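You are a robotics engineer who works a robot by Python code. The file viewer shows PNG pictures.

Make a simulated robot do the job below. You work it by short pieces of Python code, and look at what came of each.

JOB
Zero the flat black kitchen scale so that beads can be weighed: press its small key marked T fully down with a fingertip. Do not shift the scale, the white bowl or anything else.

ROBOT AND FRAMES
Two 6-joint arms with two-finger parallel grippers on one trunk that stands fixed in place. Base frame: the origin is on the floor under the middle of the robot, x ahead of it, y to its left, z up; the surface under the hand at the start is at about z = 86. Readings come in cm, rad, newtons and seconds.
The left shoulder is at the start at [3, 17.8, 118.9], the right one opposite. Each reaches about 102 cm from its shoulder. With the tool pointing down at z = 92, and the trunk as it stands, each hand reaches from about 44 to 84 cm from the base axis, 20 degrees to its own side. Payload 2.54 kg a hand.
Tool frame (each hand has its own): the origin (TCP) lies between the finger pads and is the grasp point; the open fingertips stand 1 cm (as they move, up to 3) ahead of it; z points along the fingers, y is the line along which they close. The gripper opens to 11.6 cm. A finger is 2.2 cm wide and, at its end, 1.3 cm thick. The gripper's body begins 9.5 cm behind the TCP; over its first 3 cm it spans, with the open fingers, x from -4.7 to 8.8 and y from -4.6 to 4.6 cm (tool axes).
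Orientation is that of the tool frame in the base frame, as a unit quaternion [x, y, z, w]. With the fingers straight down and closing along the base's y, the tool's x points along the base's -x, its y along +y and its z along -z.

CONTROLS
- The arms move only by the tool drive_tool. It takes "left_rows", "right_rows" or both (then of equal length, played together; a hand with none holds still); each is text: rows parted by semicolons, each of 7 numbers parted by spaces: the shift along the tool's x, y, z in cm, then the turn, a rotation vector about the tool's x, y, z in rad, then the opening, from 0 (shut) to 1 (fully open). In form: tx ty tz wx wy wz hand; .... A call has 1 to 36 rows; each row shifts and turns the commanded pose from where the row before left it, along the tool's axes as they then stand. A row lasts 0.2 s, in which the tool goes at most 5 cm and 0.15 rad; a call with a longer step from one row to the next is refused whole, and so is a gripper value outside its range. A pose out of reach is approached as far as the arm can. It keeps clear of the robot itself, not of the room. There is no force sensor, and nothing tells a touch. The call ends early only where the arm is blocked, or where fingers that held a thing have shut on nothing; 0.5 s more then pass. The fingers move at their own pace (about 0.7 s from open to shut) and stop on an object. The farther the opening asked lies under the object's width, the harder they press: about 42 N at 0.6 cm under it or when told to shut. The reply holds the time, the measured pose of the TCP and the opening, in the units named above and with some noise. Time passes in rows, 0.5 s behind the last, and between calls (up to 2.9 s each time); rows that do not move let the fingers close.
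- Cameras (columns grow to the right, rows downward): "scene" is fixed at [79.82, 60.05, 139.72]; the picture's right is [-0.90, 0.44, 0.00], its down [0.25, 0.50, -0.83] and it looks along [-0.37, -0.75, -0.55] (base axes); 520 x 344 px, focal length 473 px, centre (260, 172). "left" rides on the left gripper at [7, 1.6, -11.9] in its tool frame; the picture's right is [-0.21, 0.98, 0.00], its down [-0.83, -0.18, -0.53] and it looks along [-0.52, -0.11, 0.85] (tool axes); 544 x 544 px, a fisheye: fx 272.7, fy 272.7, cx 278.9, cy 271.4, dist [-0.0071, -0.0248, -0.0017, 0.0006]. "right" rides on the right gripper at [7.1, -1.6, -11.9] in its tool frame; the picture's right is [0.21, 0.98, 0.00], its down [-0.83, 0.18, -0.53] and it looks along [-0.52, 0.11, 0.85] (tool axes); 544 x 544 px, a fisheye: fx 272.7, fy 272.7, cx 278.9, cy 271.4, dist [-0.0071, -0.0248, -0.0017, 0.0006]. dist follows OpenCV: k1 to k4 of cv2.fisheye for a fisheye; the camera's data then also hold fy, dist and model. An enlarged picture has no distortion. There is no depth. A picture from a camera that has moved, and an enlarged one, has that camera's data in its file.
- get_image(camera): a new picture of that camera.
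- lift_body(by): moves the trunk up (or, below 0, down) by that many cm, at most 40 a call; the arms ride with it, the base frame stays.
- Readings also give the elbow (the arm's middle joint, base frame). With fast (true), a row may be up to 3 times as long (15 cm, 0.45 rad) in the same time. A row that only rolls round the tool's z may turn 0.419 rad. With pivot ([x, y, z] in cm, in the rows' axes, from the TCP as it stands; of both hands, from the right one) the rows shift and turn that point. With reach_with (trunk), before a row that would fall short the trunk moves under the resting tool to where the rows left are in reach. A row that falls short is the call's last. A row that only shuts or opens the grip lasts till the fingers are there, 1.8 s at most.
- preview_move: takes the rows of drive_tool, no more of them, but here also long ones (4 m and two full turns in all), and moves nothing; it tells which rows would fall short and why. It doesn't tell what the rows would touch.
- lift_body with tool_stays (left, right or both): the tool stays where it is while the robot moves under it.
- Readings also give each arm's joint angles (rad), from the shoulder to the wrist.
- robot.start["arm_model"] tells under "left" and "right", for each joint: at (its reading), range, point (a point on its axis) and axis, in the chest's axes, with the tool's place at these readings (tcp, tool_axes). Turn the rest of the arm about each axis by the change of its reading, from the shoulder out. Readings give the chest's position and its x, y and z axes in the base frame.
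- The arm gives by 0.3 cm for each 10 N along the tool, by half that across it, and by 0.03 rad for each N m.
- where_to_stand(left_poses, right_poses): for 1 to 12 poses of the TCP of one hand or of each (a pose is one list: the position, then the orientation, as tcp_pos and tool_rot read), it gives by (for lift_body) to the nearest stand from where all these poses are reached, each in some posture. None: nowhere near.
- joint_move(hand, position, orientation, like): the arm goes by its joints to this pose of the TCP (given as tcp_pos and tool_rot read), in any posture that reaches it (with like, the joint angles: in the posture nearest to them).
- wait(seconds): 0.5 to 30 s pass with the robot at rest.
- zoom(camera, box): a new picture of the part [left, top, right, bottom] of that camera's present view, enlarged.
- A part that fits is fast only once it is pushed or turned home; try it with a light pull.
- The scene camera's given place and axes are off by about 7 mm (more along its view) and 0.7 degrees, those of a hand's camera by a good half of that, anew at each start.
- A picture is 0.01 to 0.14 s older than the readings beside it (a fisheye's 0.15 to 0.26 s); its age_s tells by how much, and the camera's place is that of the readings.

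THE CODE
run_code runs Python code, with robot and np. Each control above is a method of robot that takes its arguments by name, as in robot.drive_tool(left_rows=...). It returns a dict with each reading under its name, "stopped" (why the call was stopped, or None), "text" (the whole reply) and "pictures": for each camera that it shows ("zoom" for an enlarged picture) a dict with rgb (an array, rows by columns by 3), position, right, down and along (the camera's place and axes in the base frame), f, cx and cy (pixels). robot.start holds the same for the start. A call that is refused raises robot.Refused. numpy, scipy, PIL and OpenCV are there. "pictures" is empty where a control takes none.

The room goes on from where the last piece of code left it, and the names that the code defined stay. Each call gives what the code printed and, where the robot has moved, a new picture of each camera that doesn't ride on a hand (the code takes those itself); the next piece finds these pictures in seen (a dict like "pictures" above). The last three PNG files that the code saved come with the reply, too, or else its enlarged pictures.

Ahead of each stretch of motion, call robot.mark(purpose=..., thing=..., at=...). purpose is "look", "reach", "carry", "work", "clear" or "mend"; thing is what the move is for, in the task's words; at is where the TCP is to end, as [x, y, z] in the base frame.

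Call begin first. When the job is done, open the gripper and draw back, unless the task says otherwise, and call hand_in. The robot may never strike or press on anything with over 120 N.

Request:
begin()

```text
The code runs in /workdir/runs/start0.
time: 0.0
left_tcp_pos: [40.26, 22.44, 113.75]
left_tool_rot: [0.0, 1.0, -0.001, -0.001]
left_width: 11.62
left_joint angles: [0.12, -0.035, 0.0, 2.079, 0.0, 1.569, -0.12]
left_elbow: [1.69, 17.65, 154.3]
right_tcp_pos: [53.89, -19.61, 107.46]
right_tool_rot: [0.0, 1.0, 0.0, -0.001]
right_width: 11.61
right_joint angles: [0.035, 0.408, 0.0, 2.194, 0.0, 1.569, -0.035]
right_elbow: [16.87, -18.28, 151.58]
trunk travel left (down, up): [-23.7, 30.3]
chest position: [0.25, -0.06, 118.84]
chest axes: [[1.0, 0.0, -0.0024], [0.0, 1.0, -0.0001], [0.0024, 0.0001, 1.0]]
at 0 s; pictures: scene
```

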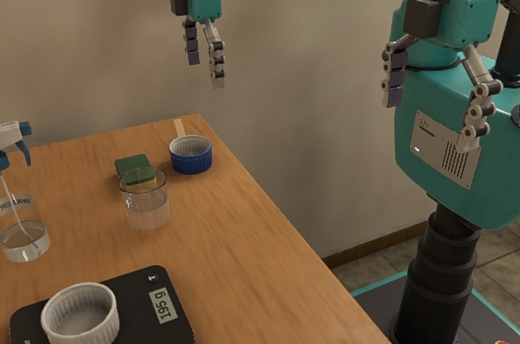

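```python
from PIL import Image
print(robot.start.keys())
def save(p,name,scale=1):
    im=Image.fromarray(p['rgb'])
    if scale!=1: im=im.resize((int(im.width*scale),int(im.height*scale)),Image.LANCZOS)
    im.save(name)
def info(p): return {k:v for k,v in p.items() if k!='rgb'}
z=robot.zoom(camera='scene',box=[90,240,220,344]); pz=z['pictures']['zoom']; save(pz,'z.png'); print(info(pz),pz['rgb'].shape)
L=robot.get_image(camera='left')['pictures']['left']; save(L,'l.png',1.6); print(info(L))
R=robot.get_image(camera='right')['pictures']['right']; save(R,'r.png',1.6); print(info(R))
print(robot.start['arm_model'])
```

```text
dict_keys(['stopped', 'text', 'time', 'left_tcp_pos', 'left_tool_rot', 'left_width', 'left_joint angles', 'left_elbow', 'right_tcp_pos', 'right_tool_rot', 'right_width', 'right_joint angles', 'right_elbow', 'trunk travel left (down, up)', 'chest position', 'chest axes', 'pictures', 'arm_model'])
{'position': array([ 79.82,  60.05, 139.72]), 'right': array([-0.8962,  0.4438,  0.    ]), 'down': array([ 0.2454,  0.4957, -0.8331]), 'along': array([-0.3697, -0.7466, -0.5531]), 'f': 1563.1, 'cx': 607.3, 'cy': -224.9, 'age_s': 0.034} (344, 520, 3)
{'position': array([ 33.33,  23.92, 125.46]), 'right': array([2.134e-01, 9.770e-01, 9.000e-04]), 'down': array([ 0.826 , -0.181 ,  0.5339]), 'along': array([ 0.5218, -0.1132, -0.8456]), 'f': 272.7, 'cx': 278.9, 'cy': 271.4, 'fy': 272.7, 'dist': array([-0.0071, -0.0248, -0.0017,  0.0006]), 'model': 'fisheye', 'age_s': 0.177}
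{'position': array([ 46.64, -21.21, 119.46]), 'right': array([-2.147e-01,  9.767e-01, -1.000e-04]), 'down': array([0.8267, 0.1819, 0.5324]), 'along': array([ 0.52  ,  0.1143, -0.8465]), 'f': 272.7, 'cx': 278.9, 'cy': 271.4, 'fy': 272.7, 'dist': array([-0.0071, -0.0248, -0.0017,  0.0006]), 'model': 'fisheye', 'age_s': 0.243}
{'left': {'at': [0.12113, -0.03456, 0.0, 2.07869, 0.00017, 1.56923, -0.12113], 'range': [[-2.25147, 2.25147], [-0.90757, 1.46608], [0.0, 0.0], [0.48869, 2.9147], [-2.86234, 2.86234], [-2.00713, 2.00713], [-3.00197, 3.00197]], 'point': [[2.76, 17.81, -16.24], [2.72, 17.81, 0.14], [2.33, 17.76, 10.74], [1.42, 17.66, 35.48], [29.77, 21.1, 19.67], [39.7, 22.31, 19.69], [39.72, 22.31, 13.19]], 'axis': [[-0.0024, -0.0001, 1.0], [0.0, 0.0, 0.0], [0.0, 0.0, 0.0], [0.0, 0.0, 0.0], [-0.9927, -0.1208, -0.0024], [-0.1208, 0.9927, -0.0004], [-0.0039, 0.0, 1.0]], 'slides': [False, False, False, False, False, False, False], 'tcp': [39.8, 22.31, -4.81], 'tool_axes': [[-1.0, 0.0, -0.0039], [0.0, 1.0, 0.0], [0.0039, 0.0, -1.0]]}, 'right': {'at': [0.03526, 0.40753, 0.0, 2.19423, -0.00017, 1.56923, -0.03526], 'range': [[-2.25147, 2.25147], [-0.90757, 1.46608], [0.0, 0.0], [0.48869, 2.9147], [-2.86234, 2.86234], [-2.00713, 2.00713], [-3.00197, 3.00197]], 'point': [[2.76, -17.82, -16.24], [2.72, -17.82, 0.14], [6.9, -17.97, 9.89], [16.65, -18.32, 32.63], [43.18, -19.25, 13.64], [53.17, -19.6, 13.66], [53.19, -19.6, 7.16]], 'axis': [[0.0024, 0.0001, -1.0], [0.0, 0.0, 0.0], [0.0, 0.0, 0.0], [0.0, 0.0, 0.0], [0.9994, -0.0353, 0.0024], [0.0353, 0.9994, -0.0001], [0.0039, -0.0002, -1.0]], 'slides': [False, False, False, False, False, False, False], 'tcp': [53.26, -19.61, -10.84], 'tool_axes': [[-1.0, 0.0001, -0.0039], [0.0001, 1.0, -0.0002], [0.0039, -0.0002, -1.0]]}}
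at 0 s; pictures: z.png, l.png, r.png
```

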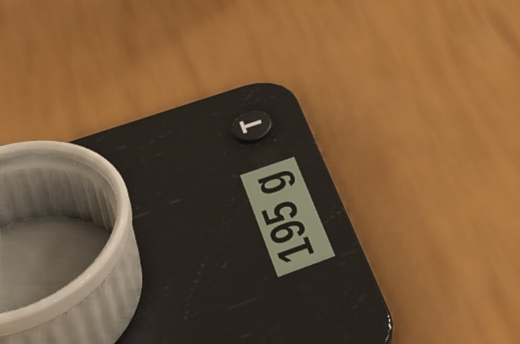

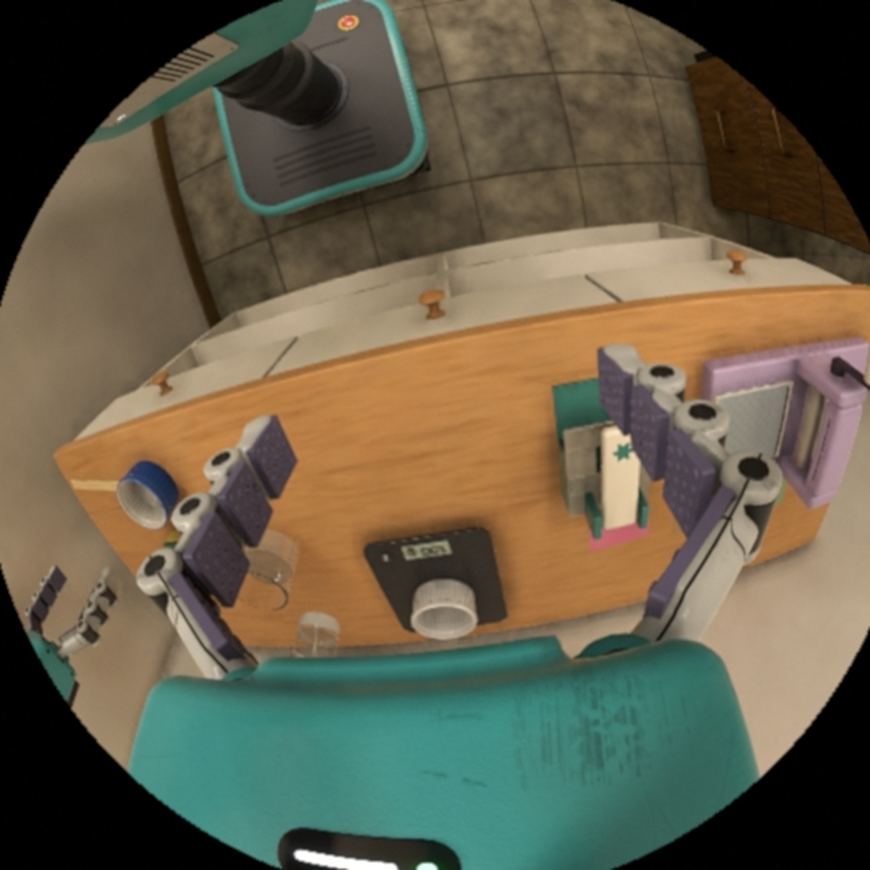

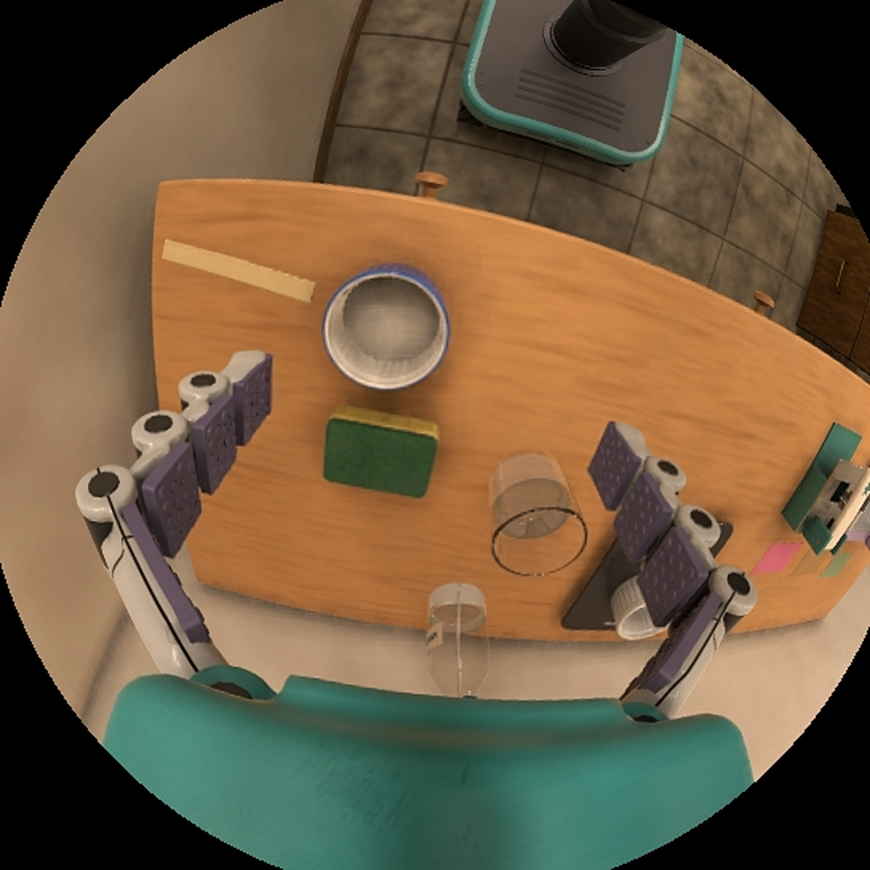

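```python
zs=robot.zoom(camera='scene',box=[110,250,197,308])['pictures']['zoom']; save(zs,'zs.png',2); print(info(zs),zs['rgb'].shape)
zl=robot.zoom(camera='left',box=[220,310,320,410])['pictures']['zoom']; save(zl,'zl.png',2); print(info(zl),zl['rgb'].shape)
zg=robot.zoom(camera='scene',box=[340,0,520,170])['pictures']['zoom']; save(zg,'zg.png',2); print(info(zg),zg['rgb'].shape)
```

```text
{'position': array([ 79.82,  60.05, 139.72]), 'right': array([-0.8962,  0.4438,  0.    ]), 'down': array([ 0.2454,  0.4957, -0.8331]), 'along': array([-0.3697, -0.7466, -0.5531]), 'f': 2802.8, 'cx': 891.7, 'cy': -462.6, 'age_s': 0.034} (344, 520, 3)
{'position': array([ 33.33,  23.92, 125.46]), 'right': array([2.134e-01, 9.770e-01, 9.000e-04]), 'down': array([ 0.826 , -0.181 ,  0.5339]), 'along': array([ 0.5218, -0.1132, -0.8456]), 'f': 1271.3, 'cx': 319.5, 'cy': -181.3, 'age_s': 0.177} (544, 544, 3)
{'position': array([ 79.82,  60.05, 139.72]), 'right': array([-0.8962,  0.4438,  0.    ]), 'down': array([ 0.2454,  0.4957, -0.8331]), 'along': array([-0.3697, -0.7466, -0.5531]), 'f': 956.3, 'cx': -6.1, 'cy': 348.0, 'age_s': 0.034} (344, 520, 3)
at 0 s; pictures: zs.png, zl.png, zg.png
```

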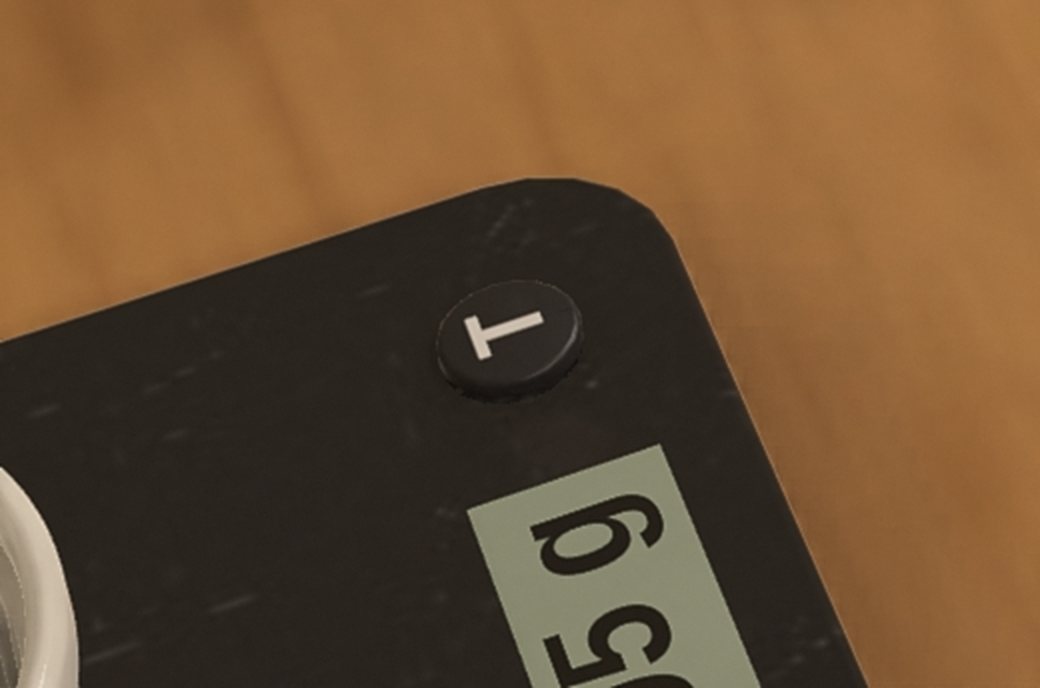

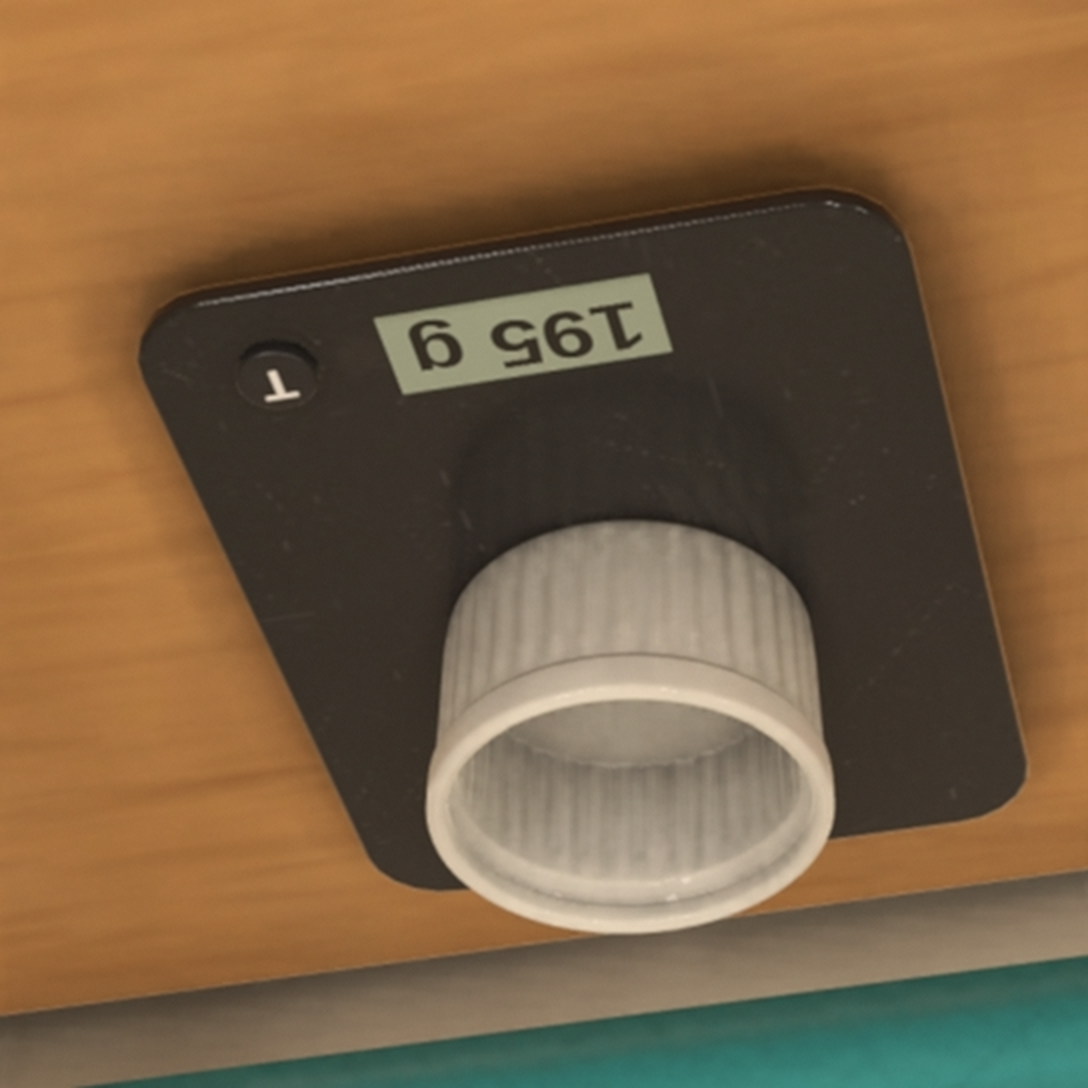

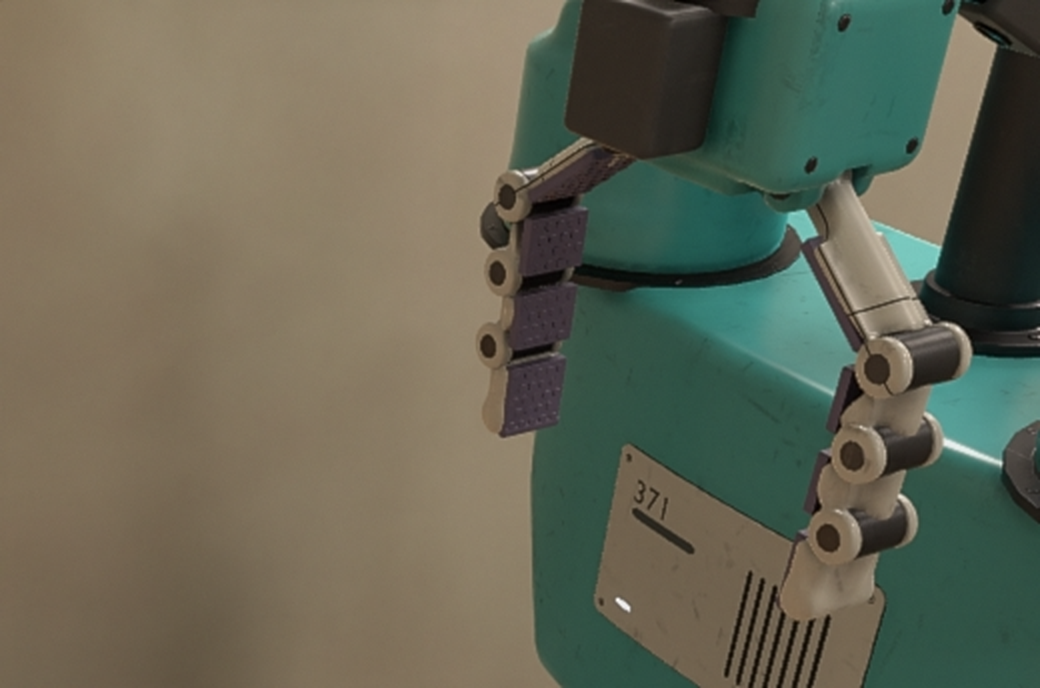

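```python
def ray(p,u,v,s=1):
    u=(u+0.5)/s-0.5; v=(v+0.5)/s-0.5
    d=np.array(p['along'])+np.array(p['right'])*(u-p['cx'])/p['f']+np.array(p['down'])*(v-p['cy'])/p['f']
    return np.array(p['position'],float),d/np.linalg.norm(d)
def tri(*rays):
    A=np.zeros((3,3));b=np.zeros(3)
    for o,d in rays:
        M=np.eye(3)-np.outer(d,d);A+=M;b+=M@o
    X=np.linalg.solve(A,b)
    return X,[float(np.linalg.norm(np.cross(X-o,d))) for o,d in rays]
def onz(r,z): o,d=r; return o+d*(z-o[2])/d[2]
np.set_printoptions(precision=2,suppress=True)
print('key',tri(ray(zs,508,333,2),ray(zl,278,383,2)))
print('T foot',tri(ray(zs,541,317,2),ray(zl,272,370,2)))
print('T junction',tri(ray(zs,479,338,2),ray(zl,282,397,2)))
print('disp c1',tri(ray(zs,661,444,2),ray(zl,374,318,2)))
print('disp c2',tri(ray(zs,467,511,2),ray(zl,403,395,2)))
print('disp c3',tri(ray(pz,335,256),ray(zl,650,274,2)))
print('disp c4',tri(ray(pz,277,277),ray(zl,672,351,2)))
print('bowl rim', [ (z,onz(ray(zl,630,803,2),z),onz(ray(robot.start['pictures']['scene'],79,313),z)) for z in (92,93,94,95)])
print('finger', tri(ray(zg,502,436,2),ray(zg,502,436,2))[1] if 0 else '')
```

```text
key (array([72.27,  8.07, 88.3 ]), [0.6092229393734303, 0.6092229393734262])
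T foot (array([71.83,  8.06, 88.35]), [0.5900379736712207, 0.5900379736712247])
T junction (array([72.62,  8.06, 88.37]), [0.609228405286878, 0.6092284052868816])
disp c1 (array([71.07, 10.47, 88.06]), [0.6130071100584407, 0.6130071100584434])
disp c2 (array([73.48, 10.43, 88.03]), [0.612119945537175, 0.6121199455371606])
disp c3 (array([71.17, 16.33, 87.93]), [0.636483394873239, 0.6364833948732286])
disp c4 (array([73.59, 16.26, 87.86]), [0.6117290337336354, 0.6117290337336428])
bowl rim [(92, array([83.41, 12.8 , 92.  ]), array([82.6 , 14.29, 92.  ])), (93, array([81.92, 13.13, 93.  ]), array([82.54, 15.25, 93.  ])), (94, array([80.42, 13.46, 94.  ]), array([82.49, 16.21, 94.  ])), (95, array([78.92, 13.79, 95.  ]), array([82.43, 17.17, 95.  ]))]
finger
at 0 s; pictures: none, as the robot has not moved
```

```python
S=robot.start['pictures']['scene']
print('bottle base',onz(ray(S,25,245),86),'glass',onz(ray(S,149,215),86))
for z in (100,103,106): print(z,onz(ray(S,30,127),z))
from scipy.spatial.transform import Rotation as Rot
print(robot.preview_move(left_rows='-32 -14.3 16 0 0 0 0; 0 0 8 0 0 0 0')['text'])
zf=robot.zoom(camera='scene',box=[370,30,460,120])['pictures']['zoom']; save(zf,'zf.png',2); print(info(zf))
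zf2=robot.zoom(camera='scene',box=[160,10,260,100])['pictures']['zoom']; save(zf2,'zf2.png',2); print(info(zf2))
zf3=robot.zoom(camera='left',box=[350,200,450,300])['pictures']['zoom']; save(zf3,'zf3.png',2); print(info(zf3))
```

```text
bottle base [ 88.79 -10.13  86.  ] glass [68.13 -8.77 86.  ]
100 [ 83.43 -24.61 100.  ]
103 [ 83.16 -18.21 103.  ]
106 [ 82.89 -11.82 106.  ]
every row is in reach
{'position': array([ 79.82,  60.05, 139.72]), 'right': array([-0.9 ,  0.44,  0.  ]), 'down': array([ 0.25,  0.5 , -0.83]), 'along': array([-0.37, -0.75, -0.55]), 'f': 1806.3, 'cx': -332.4, 'cy': 542.8, 'age_s': 0.034}
{'position': array([ 79.82,  60.05, 139.72]), 'right': array([-0.9 ,  0.44,  0.  ]), 'down': array([ 0.25,  0.5 , -0.83]), 'along': array([-0.37, -0.75, -0.55]), 'f': 1806.3, 'cx': 451.1, 'cy': 619.2, 'age_s': 0.034}
{'position': array([ 33.33,  23.92, 125.46]), 'right': array([0.21, 0.98, 0.  ]), 'down': array([ 0.83, -0.18,  0.53]), 'along': array([ 0.52, -0.11, -0.85]), 'f': 1114.8, 'cx': -298.4, 'cy': 378.9, 'age_s': 0.177}
at 0 s; pictures: scene, zf.png, zf2.png, zf3.png
```

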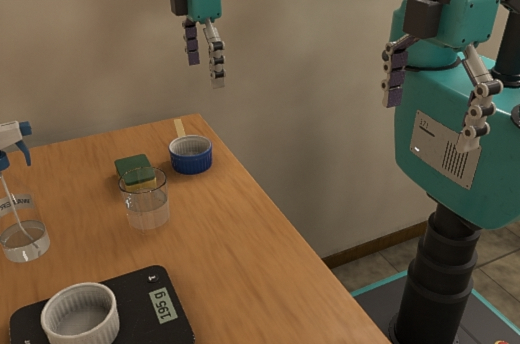

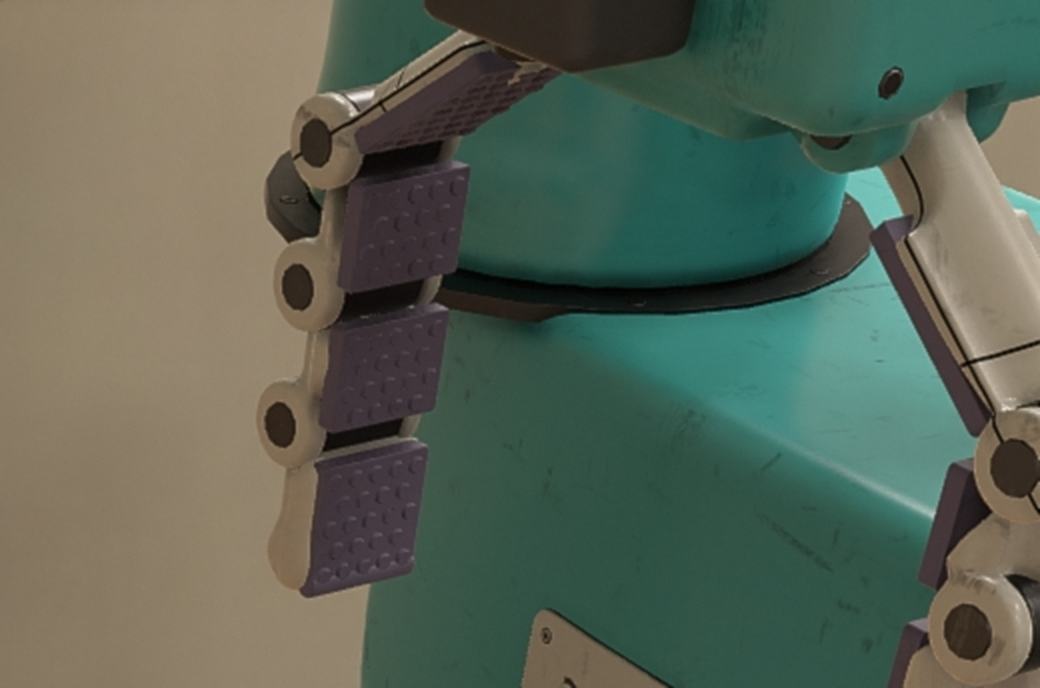

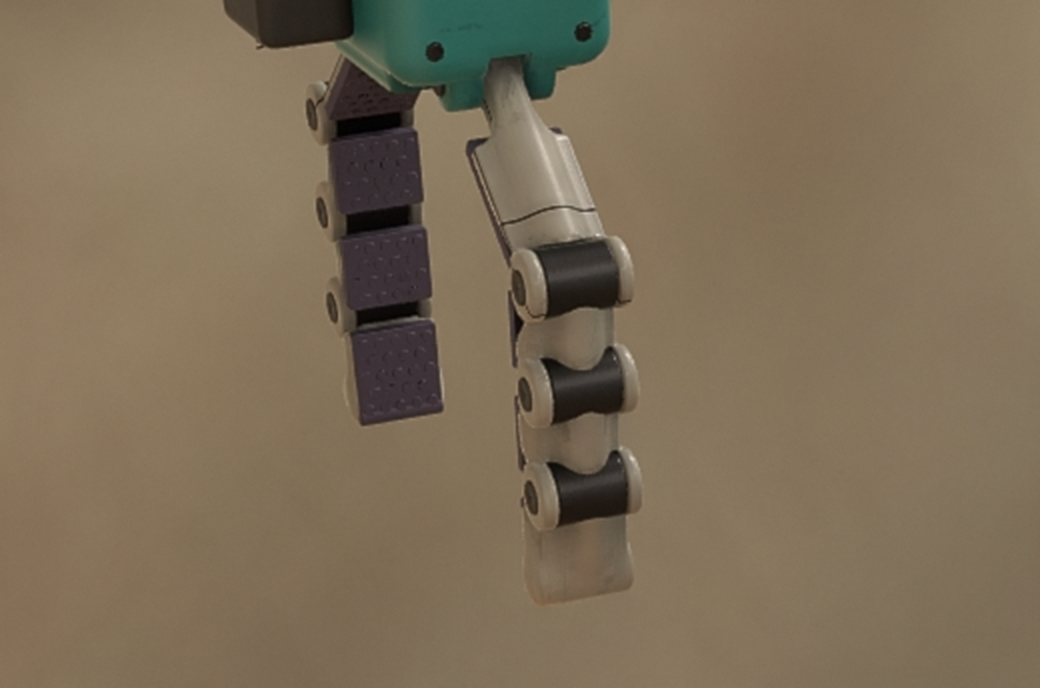

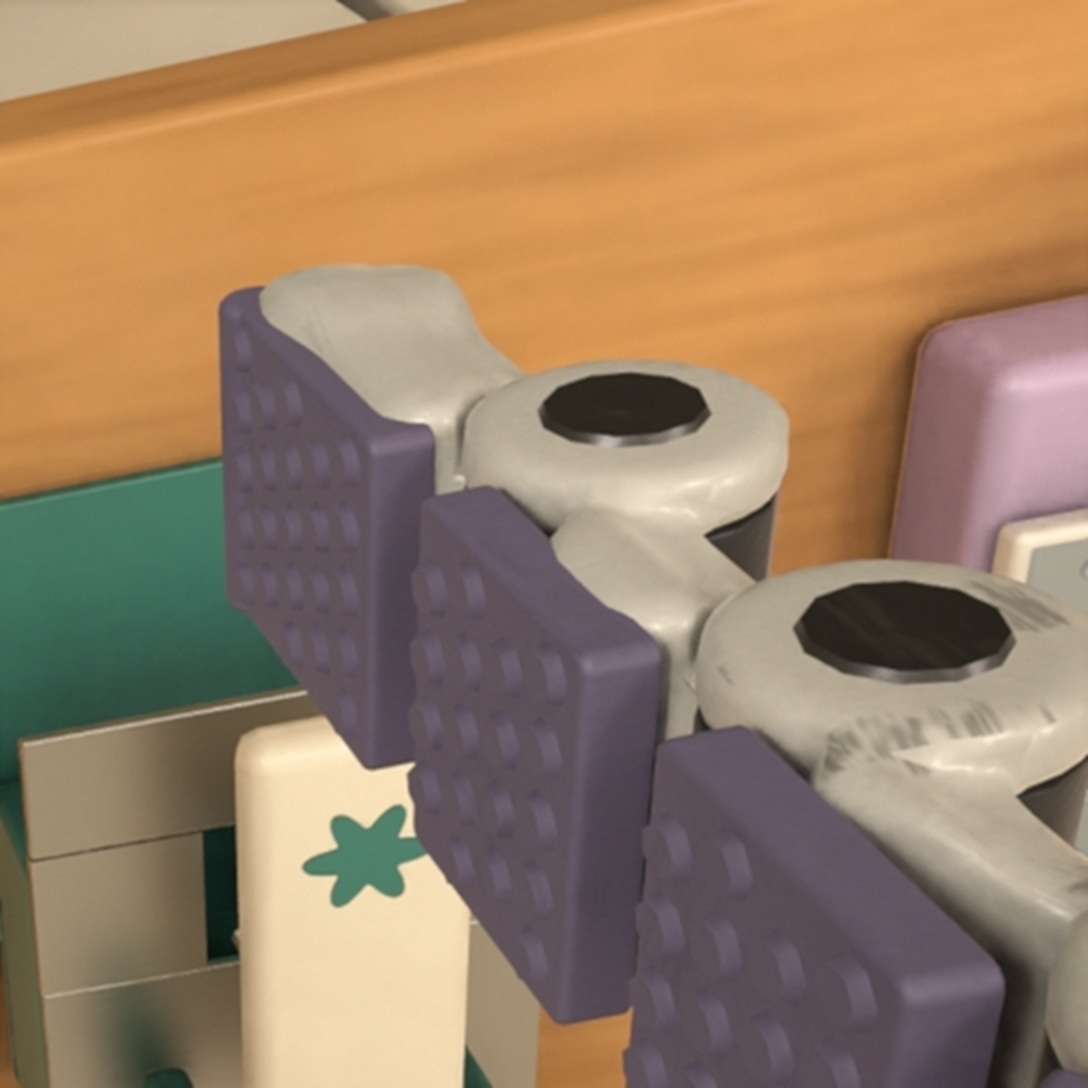

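```python
cmd=np.array(robot.start['left_tcp_pos'],float)
Rt=Rot.from_quat(robot.start['left_tool_rot']).as_matrix()
def go(target,n,hand):
    global cmd
    target=np.array(target,float)
    t=np.linspace(0,1,n+1); s=(1-np.cos(np.pi*t))/2
    d=Rt.T@(target-cmd)
    hs=hand if hasattr(hand,'__len__') else [hand]*n
    rows='; '.join(' '.join('%.4f'%x for x in d*ds)+' 0 0 0 %.3f'%h for ds,h in zip(np.diff(s),hs))
    r=robot.drive_tool(left_rows=rows); cmd=target
    print(r['stopped'],r['time'],r['left_tcp_pos'],r['left_tool_rot'],r['left_width'])
    return r
tgt=[72.0,8.3,96.5]
robot.mark(purpose='reach',thing='key marked T',at=tgt)
r1=go(tgt,14,[max(0,1-(i+1)/9) for i in range(14)])
L1=robot.get_image(camera='left')['pictures']['left']; save(L1,'l.png',1.6); print(info(L1))
```

```text
None 4.0 [72.13, 8.26, 96.49] [0.0, 1.0, -0.001, -0.001] 0.02
{'position': array([ 65.17,   9.74, 108.37]), 'right': array([0.21, 0.98, 0.  ]), 'down': array([ 0.83, -0.18,  0.53]), 'along': array([ 0.52, -0.11, -0.85]), 'f': 272.7, 'cx': 278.9, 'cy': 271.4, 'fy': 272.7, 'dist': array([-0.01, -0.02, -0.  ,  0.  ]), 'model': 'fisheye', 'age_s': 0.177}
at 4 s; pictures: scene, l.png
```

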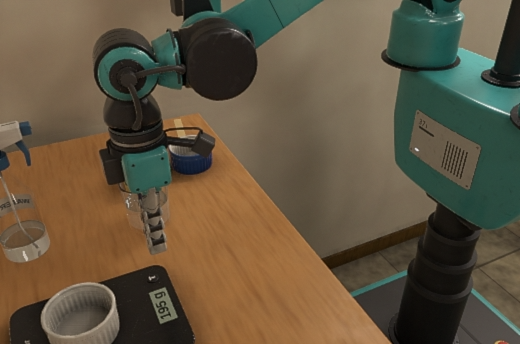

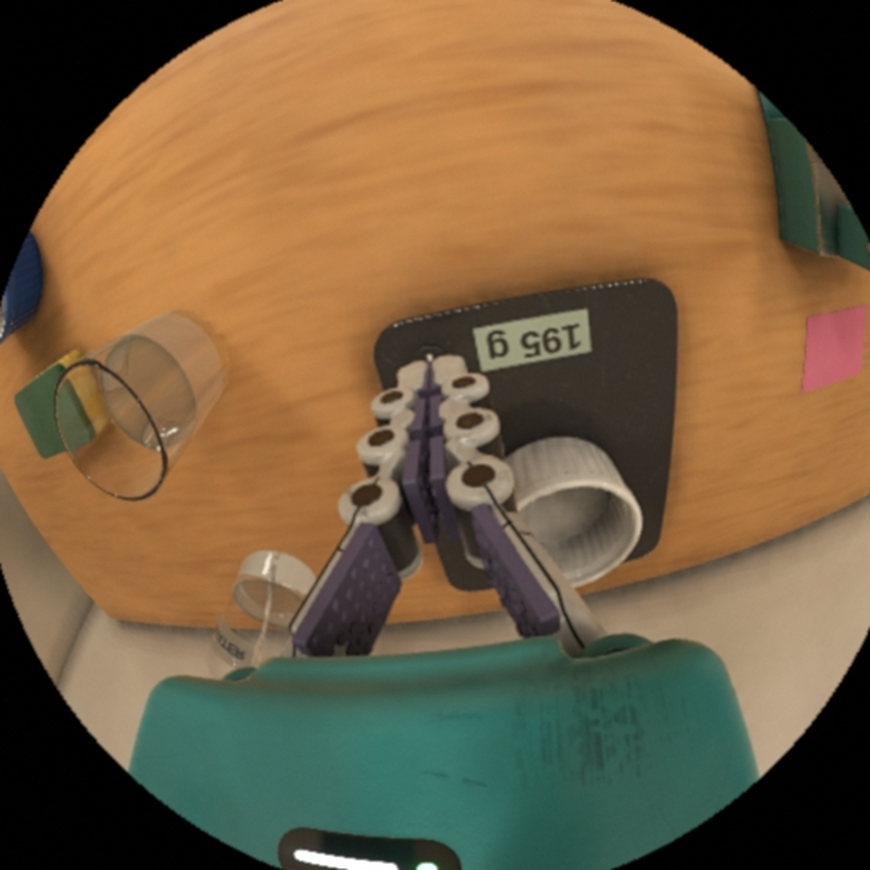

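```python
np.set_printoptions(precision=3,suppress=True)
zl1=robot.zoom(camera='left',box=[230,150,380,300])['pictures']['zoom']; save(zl1,'zl1.png',2); print(info(zl1))
zl1b=robot.zoom(camera='left',box=[225,180,315,270])['pictures']['zoom']; save(zl1b,'zl1b.png',2); print(info(zl1b))
zs1=robot.zoom(camera='scene',box=[95,210,215,290])['pictures']['zoom']; save(zs1,'zs1.png',2); print(info(zs1))
```

```text
{'position': array([ 65.17,   9.74, 108.37]), 'right': array([0.214, 0.977, 0.001]), 'down': array([ 0.827, -0.182,  0.532]), 'along': array([ 0.52 , -0.113, -0.846]), 'f': 882.4, 'cx': 172.0, 'cy': 446.2, 'age_s': 0.177}
{'position': array([ 65.17,   9.74, 108.37]), 'right': array([0.214, 0.977, 0.001]), 'down': array([ 0.827, -0.182,  0.532]), 'along': array([ 0.52 , -0.113, -0.846]), 'f': 1558.8, 'cx': 326.3, 'cy': 551.6, 'age_s': 0.177}
{'position': array([ 79.82,  60.05, 139.72]), 'right': array([-0.896,  0.444,  0.   ]), 'down': array([ 0.245,  0.496, -0.833]), 'along': array([-0.37 , -0.747, -0.553]), 'f': 2032.0, 'cx': 711.5, 'cy': -163.4, 'age_s': 0.034}
at 4 s; pictures: zl1.png, zl1b.png, zs1.png
```

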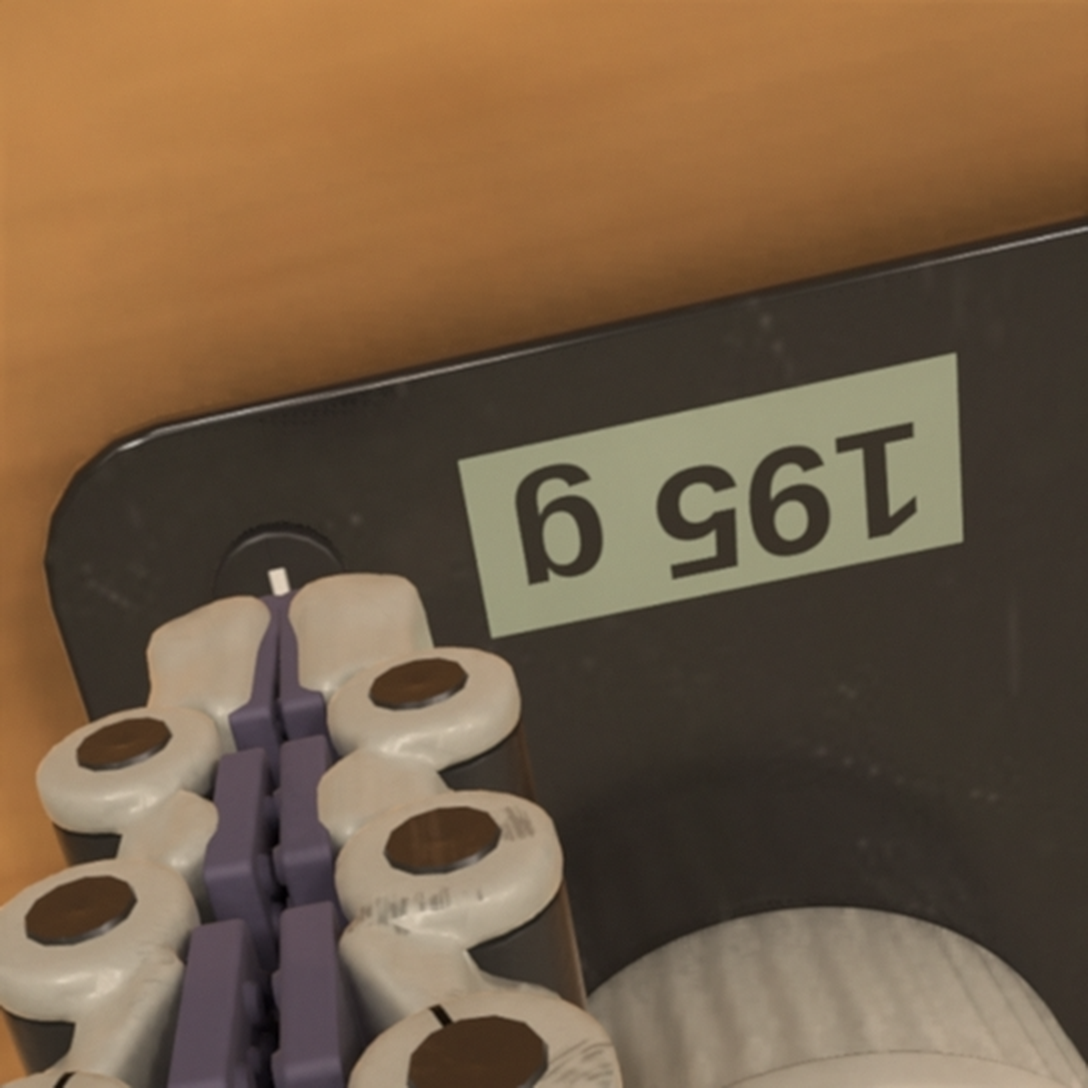

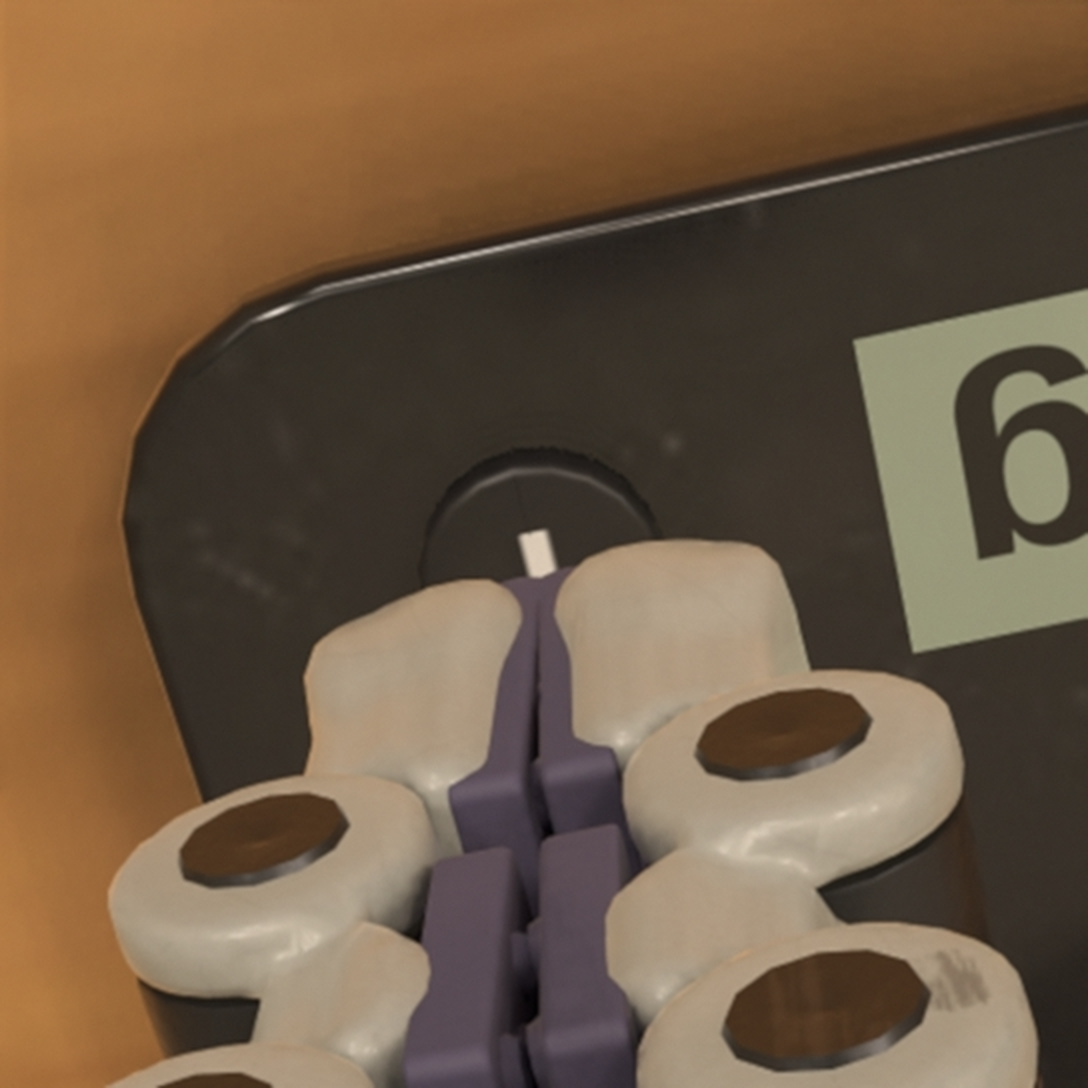

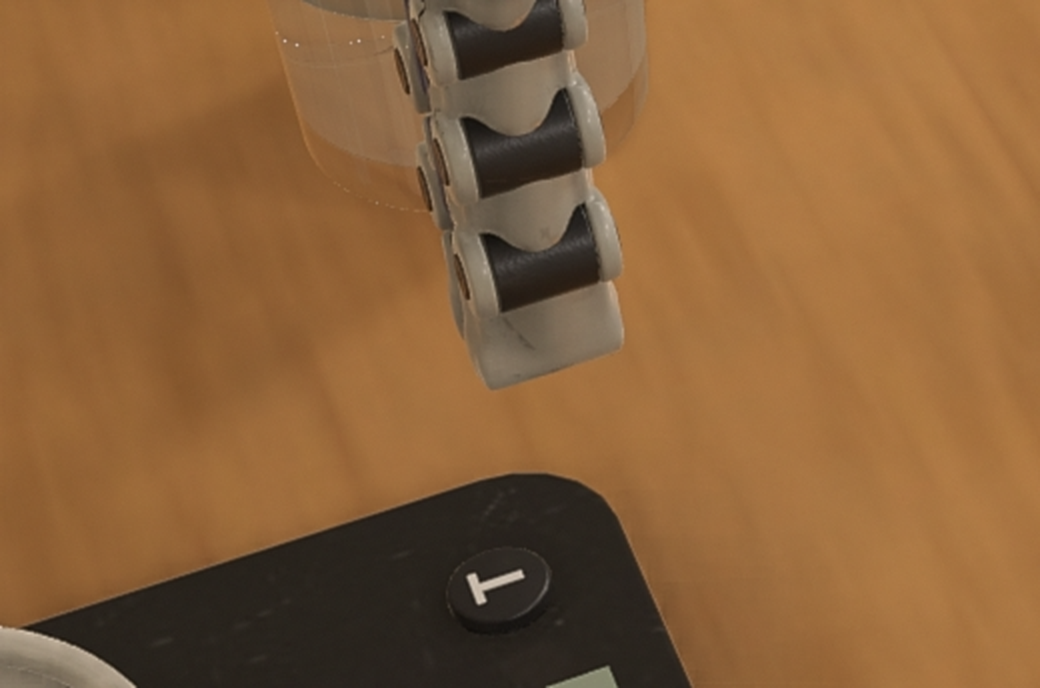

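```python
obs={'Tfoot':[(zs,541,317,2,'s'),(zl,272,370,2,'l'),(zl1b,533,532,2,'l')],
'c1':[(zs,661,444,2,'s'),(zl,374,318,2,'l'),(zl1,458,461,2,'l')],
'c2':[(zs,467,511,2,'s'),(zl,403,395,2,'l'),(zl1,492,638,2,'l')],
'c3':[(pz,335,256,1,'s'),(zl,650,274,2,'l'),(zl1,956,352,2,'l')],
'c4':[(pz,277,277,1,'s'),(zl,672,351,2,'l'),(zl1,963,541,2,'l')],
'key':[(zs,508,333,2,'s'),(zl,278,383,2,'l')]}
for k,o in obs.items():
    if len(o)==3: print(k,tri(*[ray(*x[:4]) for x in o[1:]]),tri(*[ray(*x[:4]) for x in o[::2]]))
tcp1=np.array(r1['left_tcp_pos']); tcp0=np.array(robot.start['left_tcp_pos']); tcpR=np.array(robot.start['right_tcp_pos'])
o,d=ray(zl1b,540,575,2)
for zz in (1,1.5,2,2.5,3): print(zz,onz((o,d),tcp1[2]-zz)-tcp1, onz(ray(zs1,558,370,2),tcp1[2]-zz)-tcp1)
from scipy.optimize import least_squares
names=list(obs)
def cr(x,p,u,v,s,c):
    o,d=ray(p,u,v,s); k=0 if c=='s' else 6
    return o+x[k:k+3],Rot.from_rotvec(x[k+3:k+6]).apply(d)
def e(x,X,ob,sig):
    o,d=cr(x,*ob); return np.cross(X-o,d)/sig
def res(x):
    r=[x[0:3]/0.6,x[3:6]/0.009,x[6:9]/0.3,x[9:12]/0.005]
    for i,n in enumerate(names):
        for ob in obs[n]: r.append(e(x,x[14+3*i:17+3*i],ob,0.06))
    zo=x[12]; zc=x[13]; r.append([(zo-1)/0.3])
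    # open pad corners
    r.append(e(x,tcp0+[1.05,-5.8,-zo],(zf,308,597,2,'s'),0.15))
    r.append(e(x,tcp0+[-1.05,-5.8,-zo],(zf,413,571,2,'s'),0.15))
    r.append(e(x,tcpR+[1.05,-5.8,-zo],(zf2,364,424,2,'s'),0.15))
    r.append(e(x,tcpR+[-1.05,-5.8,-zo],(zf2,442,411,2,'s'),0.15))
    r.append(e(x,tcp0+[-1.05,5.8,-zo],(zf3,222,300,2,'l'),0.15))
    r.append(e(x,tcp0+[1.05,5.8,-zo],(zf3,229,600,2,'l'),0.15))
    r.append(e(x,tcp1+[-1.05,0,-zc],(zl1b,540,575,2,'l'),0.08))
    r.append(e(x,tcp1+[0,0.9,-zc+0.2],(zs1,558,370,2,'s'),0.2))
    return np.concatenate(r)
x0=np.r_[np.zeros(12),1,2,np.tile([72,10,88],len(names))]
sol=least_squares(res,x0); x=sol.x; sd=np.sqrt(np.diag(np.linalg.inv(sol.jac.T@sol.jac)))
print(sol.cost,x[:14],sd[12:14])
for i,n in enumerate(names): print(n,x[14+3*i:17+3*i],sd[14+3*i:17+3*i])
print(sol.fun[-24:].reshape(-1,3))
```

```text
Tfoot (array([73.058,  7.193, 87.73 ]), [0.016484182774026246, 0.01648418277402987]) (array([72.23 ,  7.638, 87.847]), [0.8331645807628256, 0.8331645807628322])
c1 (array([72.295,  9.639, 87.432]), [0.02161593016530626, 0.021615930165298603]) (array([71.49 , 10.015, 87.403]), [0.8565778508409408, 0.856577850840941])
c2 (array([74.648,  9.645, 87.507]), [0.022706853619021052, 0.022706853619034628]) (array([73.867, 10.028, 87.476]), [0.8173881913954811, 0.8173881913954757])
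c3 (array([72.299, 15.63 , 87.375]), [0.04374105806065953, 0.04374105806064563]) (array([71.561, 15.957, 87.129]), [0.828179957866592, 0.8281799578665967])
c4 (array([74.681, 15.616, 87.385]), [0.025272444438092134, 0.025272444438093233]) (array([73.972, 15.937, 87.21 ]), [0.7879474824400916, 0.7879474824401183])
1 [-1.84  -0.136 -1.   ] [-1.005  3.724 -1.   ]
1.5 [-1.642 -0.199 -1.5  ] [-1.103  3.181 -1.5  ]
2 [-1.443 -0.261 -2.   ] [-1.202  2.637 -2.   ]
2.5 [-1.244 -0.324 -2.5  ] [-1.3    2.094 -2.5  ]
3 [-1.045 -0.387 -3.   ] [-1.398  1.551 -3.   ]
4.3338425306048105 [ 0.409 -0.159  0.137 -0.002 -0.007  0.014 -0.027  0.393  0.119  0.002
  0.002 -0.001  1.153  3.131] [0.22  0.306]
Tfoot [73.052  7.588 87.638] [0.092 0.085 0.271]
c1 [72.254 10.061 87.382] [0.092 0.084 0.268]
c2 [74.683 10.053 87.369] [0.096 0.084 0.27 ]
c3 [72.253 16.079 87.357] [0.096 0.09  0.26 ]
c4 [74.686 16.057 87.326] [0.1   0.091 0.263]
key [73.498  7.598 87.59 ] [0.1   0.102 0.271]
[[-0.076 -0.294  0.574]
 [-0.11   0.142 -0.06 ]
 [-0.137  0.167 -0.322]
 [-0.069  0.127 -0.267]
 [-0.371  0.473 -0.026]
 [-0.372  0.355 -0.122]
 [ 0.059 -0.432  0.077]
 [ 0.508 -0.045 -0.039]]
at 4 s; pictures: none, as the robot has not moved
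```

```python
tgt=[73.4,7.63,91.7]
robot.mark(purpose='reach',thing='key marked T',at=tgt)
r2=go(tgt,5,0)
zl2=robot.zoom(camera='left',box=[230,170,400,340])['pictures']['zoom']; save(zl2,'zl2.png',2); print(info(zl2))
zs2=robot.zoom(camera='scene',box=[110,240,197,298])['pictures']['zoom']; save(zs2,'zs2.png',2); print(info(zs2))
```

```text
None 5.5 [73.28, 7.5, 91.7] [0.0, 1.0, -0.001, -0.001] 0.02
{'position': array([ 66.43,   9.26, 103.67]), 'right': array([ 0.213,  0.977, -0.001]), 'down': array([ 0.828, -0.18 ,  0.531]), 'along': array([ 0.519, -0.114, -0.847]), 'f': 777.8, 'cx': 149.6, 'cy': 328.4, 'age_s': 0.192}
{'position': array([ 79.82,  60.05, 139.72]), 'right': array([-0.896,  0.444,  0.   ]), 'down': array([ 0.245,  0.496, -0.833]), 'along': array([-0.37 , -0.747, -0.553]), 'f': 2802.8, 'cx': 891.7, 'cy': -403.3, 'age_s': 0.016}
at 5 s; pictures: scene, zl2.png, zs2.png
```

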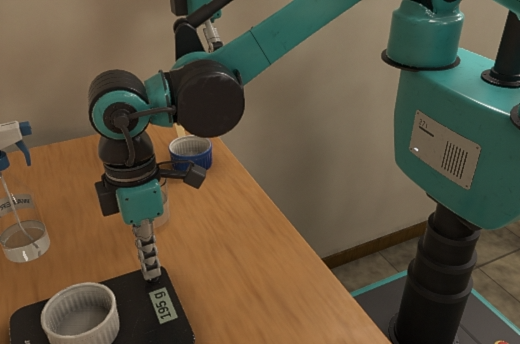

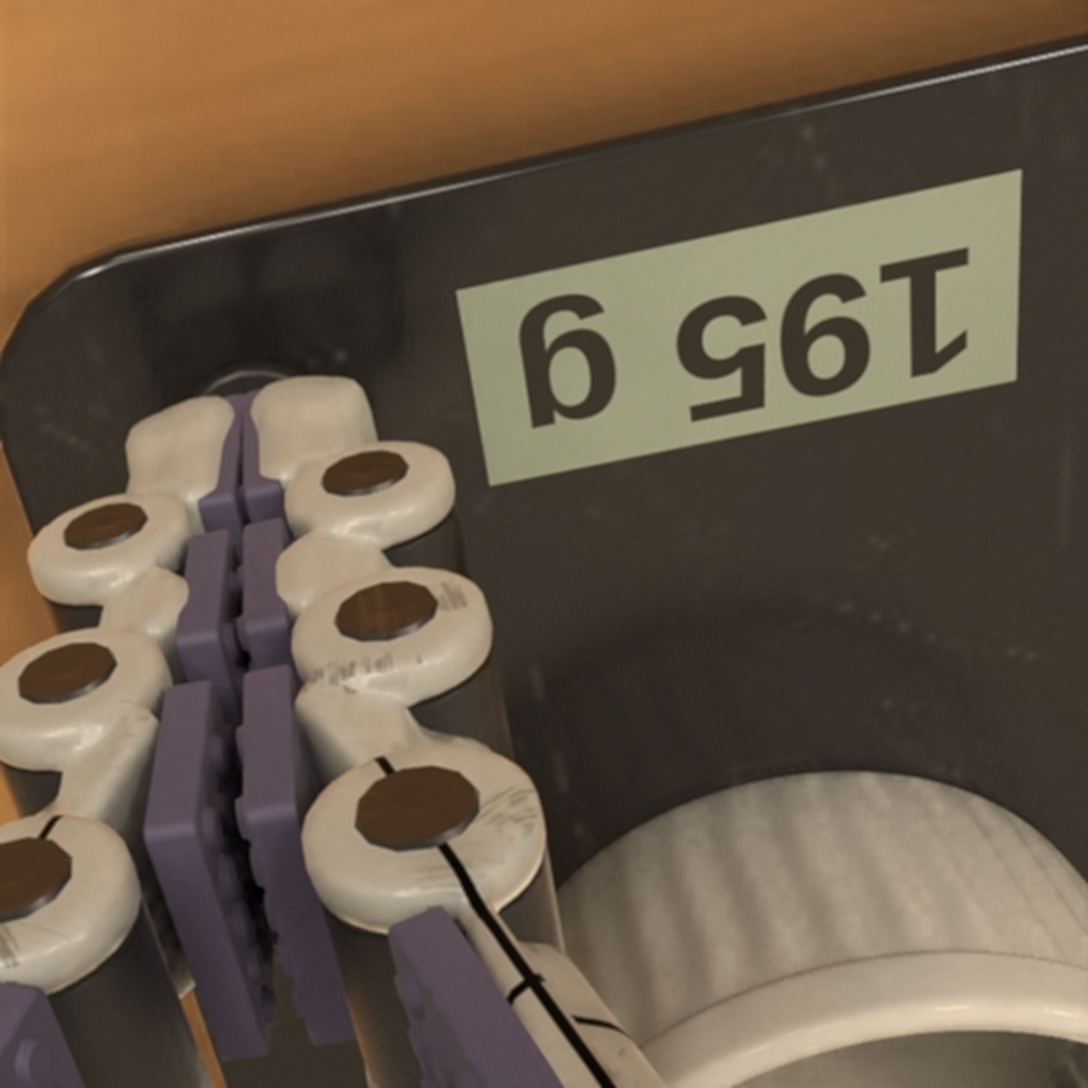

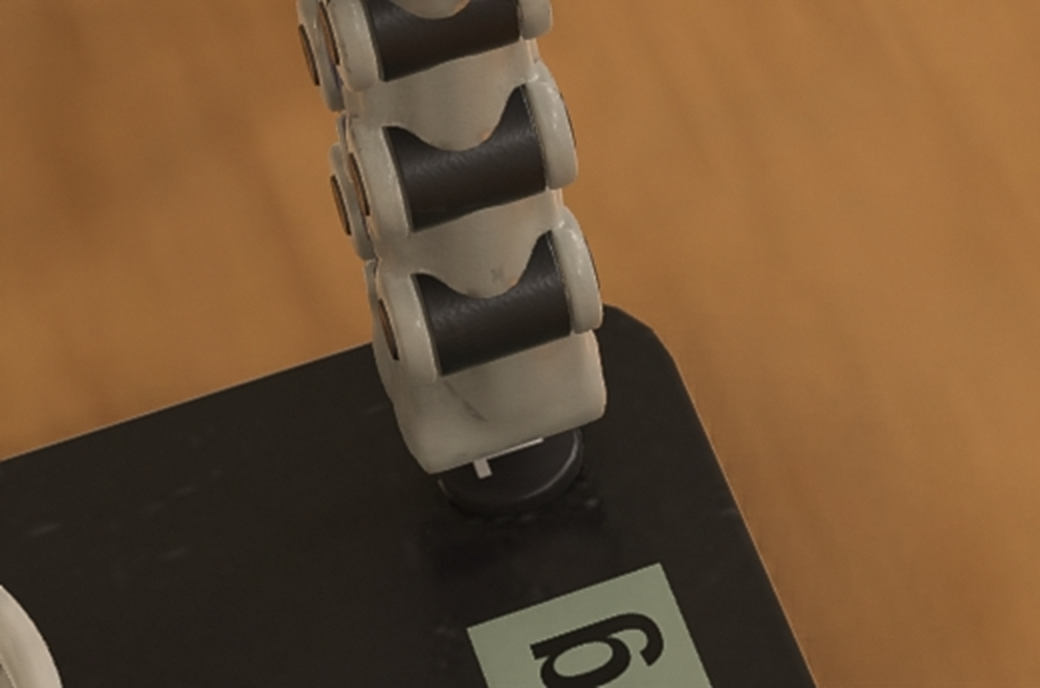

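```python
tgt=[73.45,7.63,90.1]
robot.mark(purpose='work',thing='key marked T',at=tgt)
r3=go(tgt,6,0)
zl3=robot.zoom(camera='left',box=[230,170,400,340])['pictures']['zoom']; save(zl3,'zl3.png',2); print(info(zl3))
zs3=robot.zoom(camera='scene',box=[110,240,197,298])['pictures']['zoom']; save(zs3,'zs3.png',2); print(info(zs3))
```

```text
None 6.8 [73.56, 7.57, 90.65] [0.0, 1.0, 0.0, -0.001] 0.02
{'position': array([ 66.46,   9.19, 102.36]), 'right': array([0.214, 0.977, 0.001]), 'down': array([ 0.826, -0.182,  0.533]), 'along': array([ 0.521, -0.113, -0.846]), 'f': 777.8, 'cx': 149.6, 'cy': 328.4, 'age_s': 0.198}
{'position': array([ 79.82,  60.05, 139.72]), 'right': array([-0.896,  0.444,  0.   ]), 'down': array([ 0.245,  0.496, -0.833]), 'along': array([-0.37 , -0.747, -0.553]), 'f': 2802.8, 'cx': 891.7, 'cy': -403.3, 'age_s': 0.021}
at 7 s; pictures: scene, zl3.png, zs3.png
```

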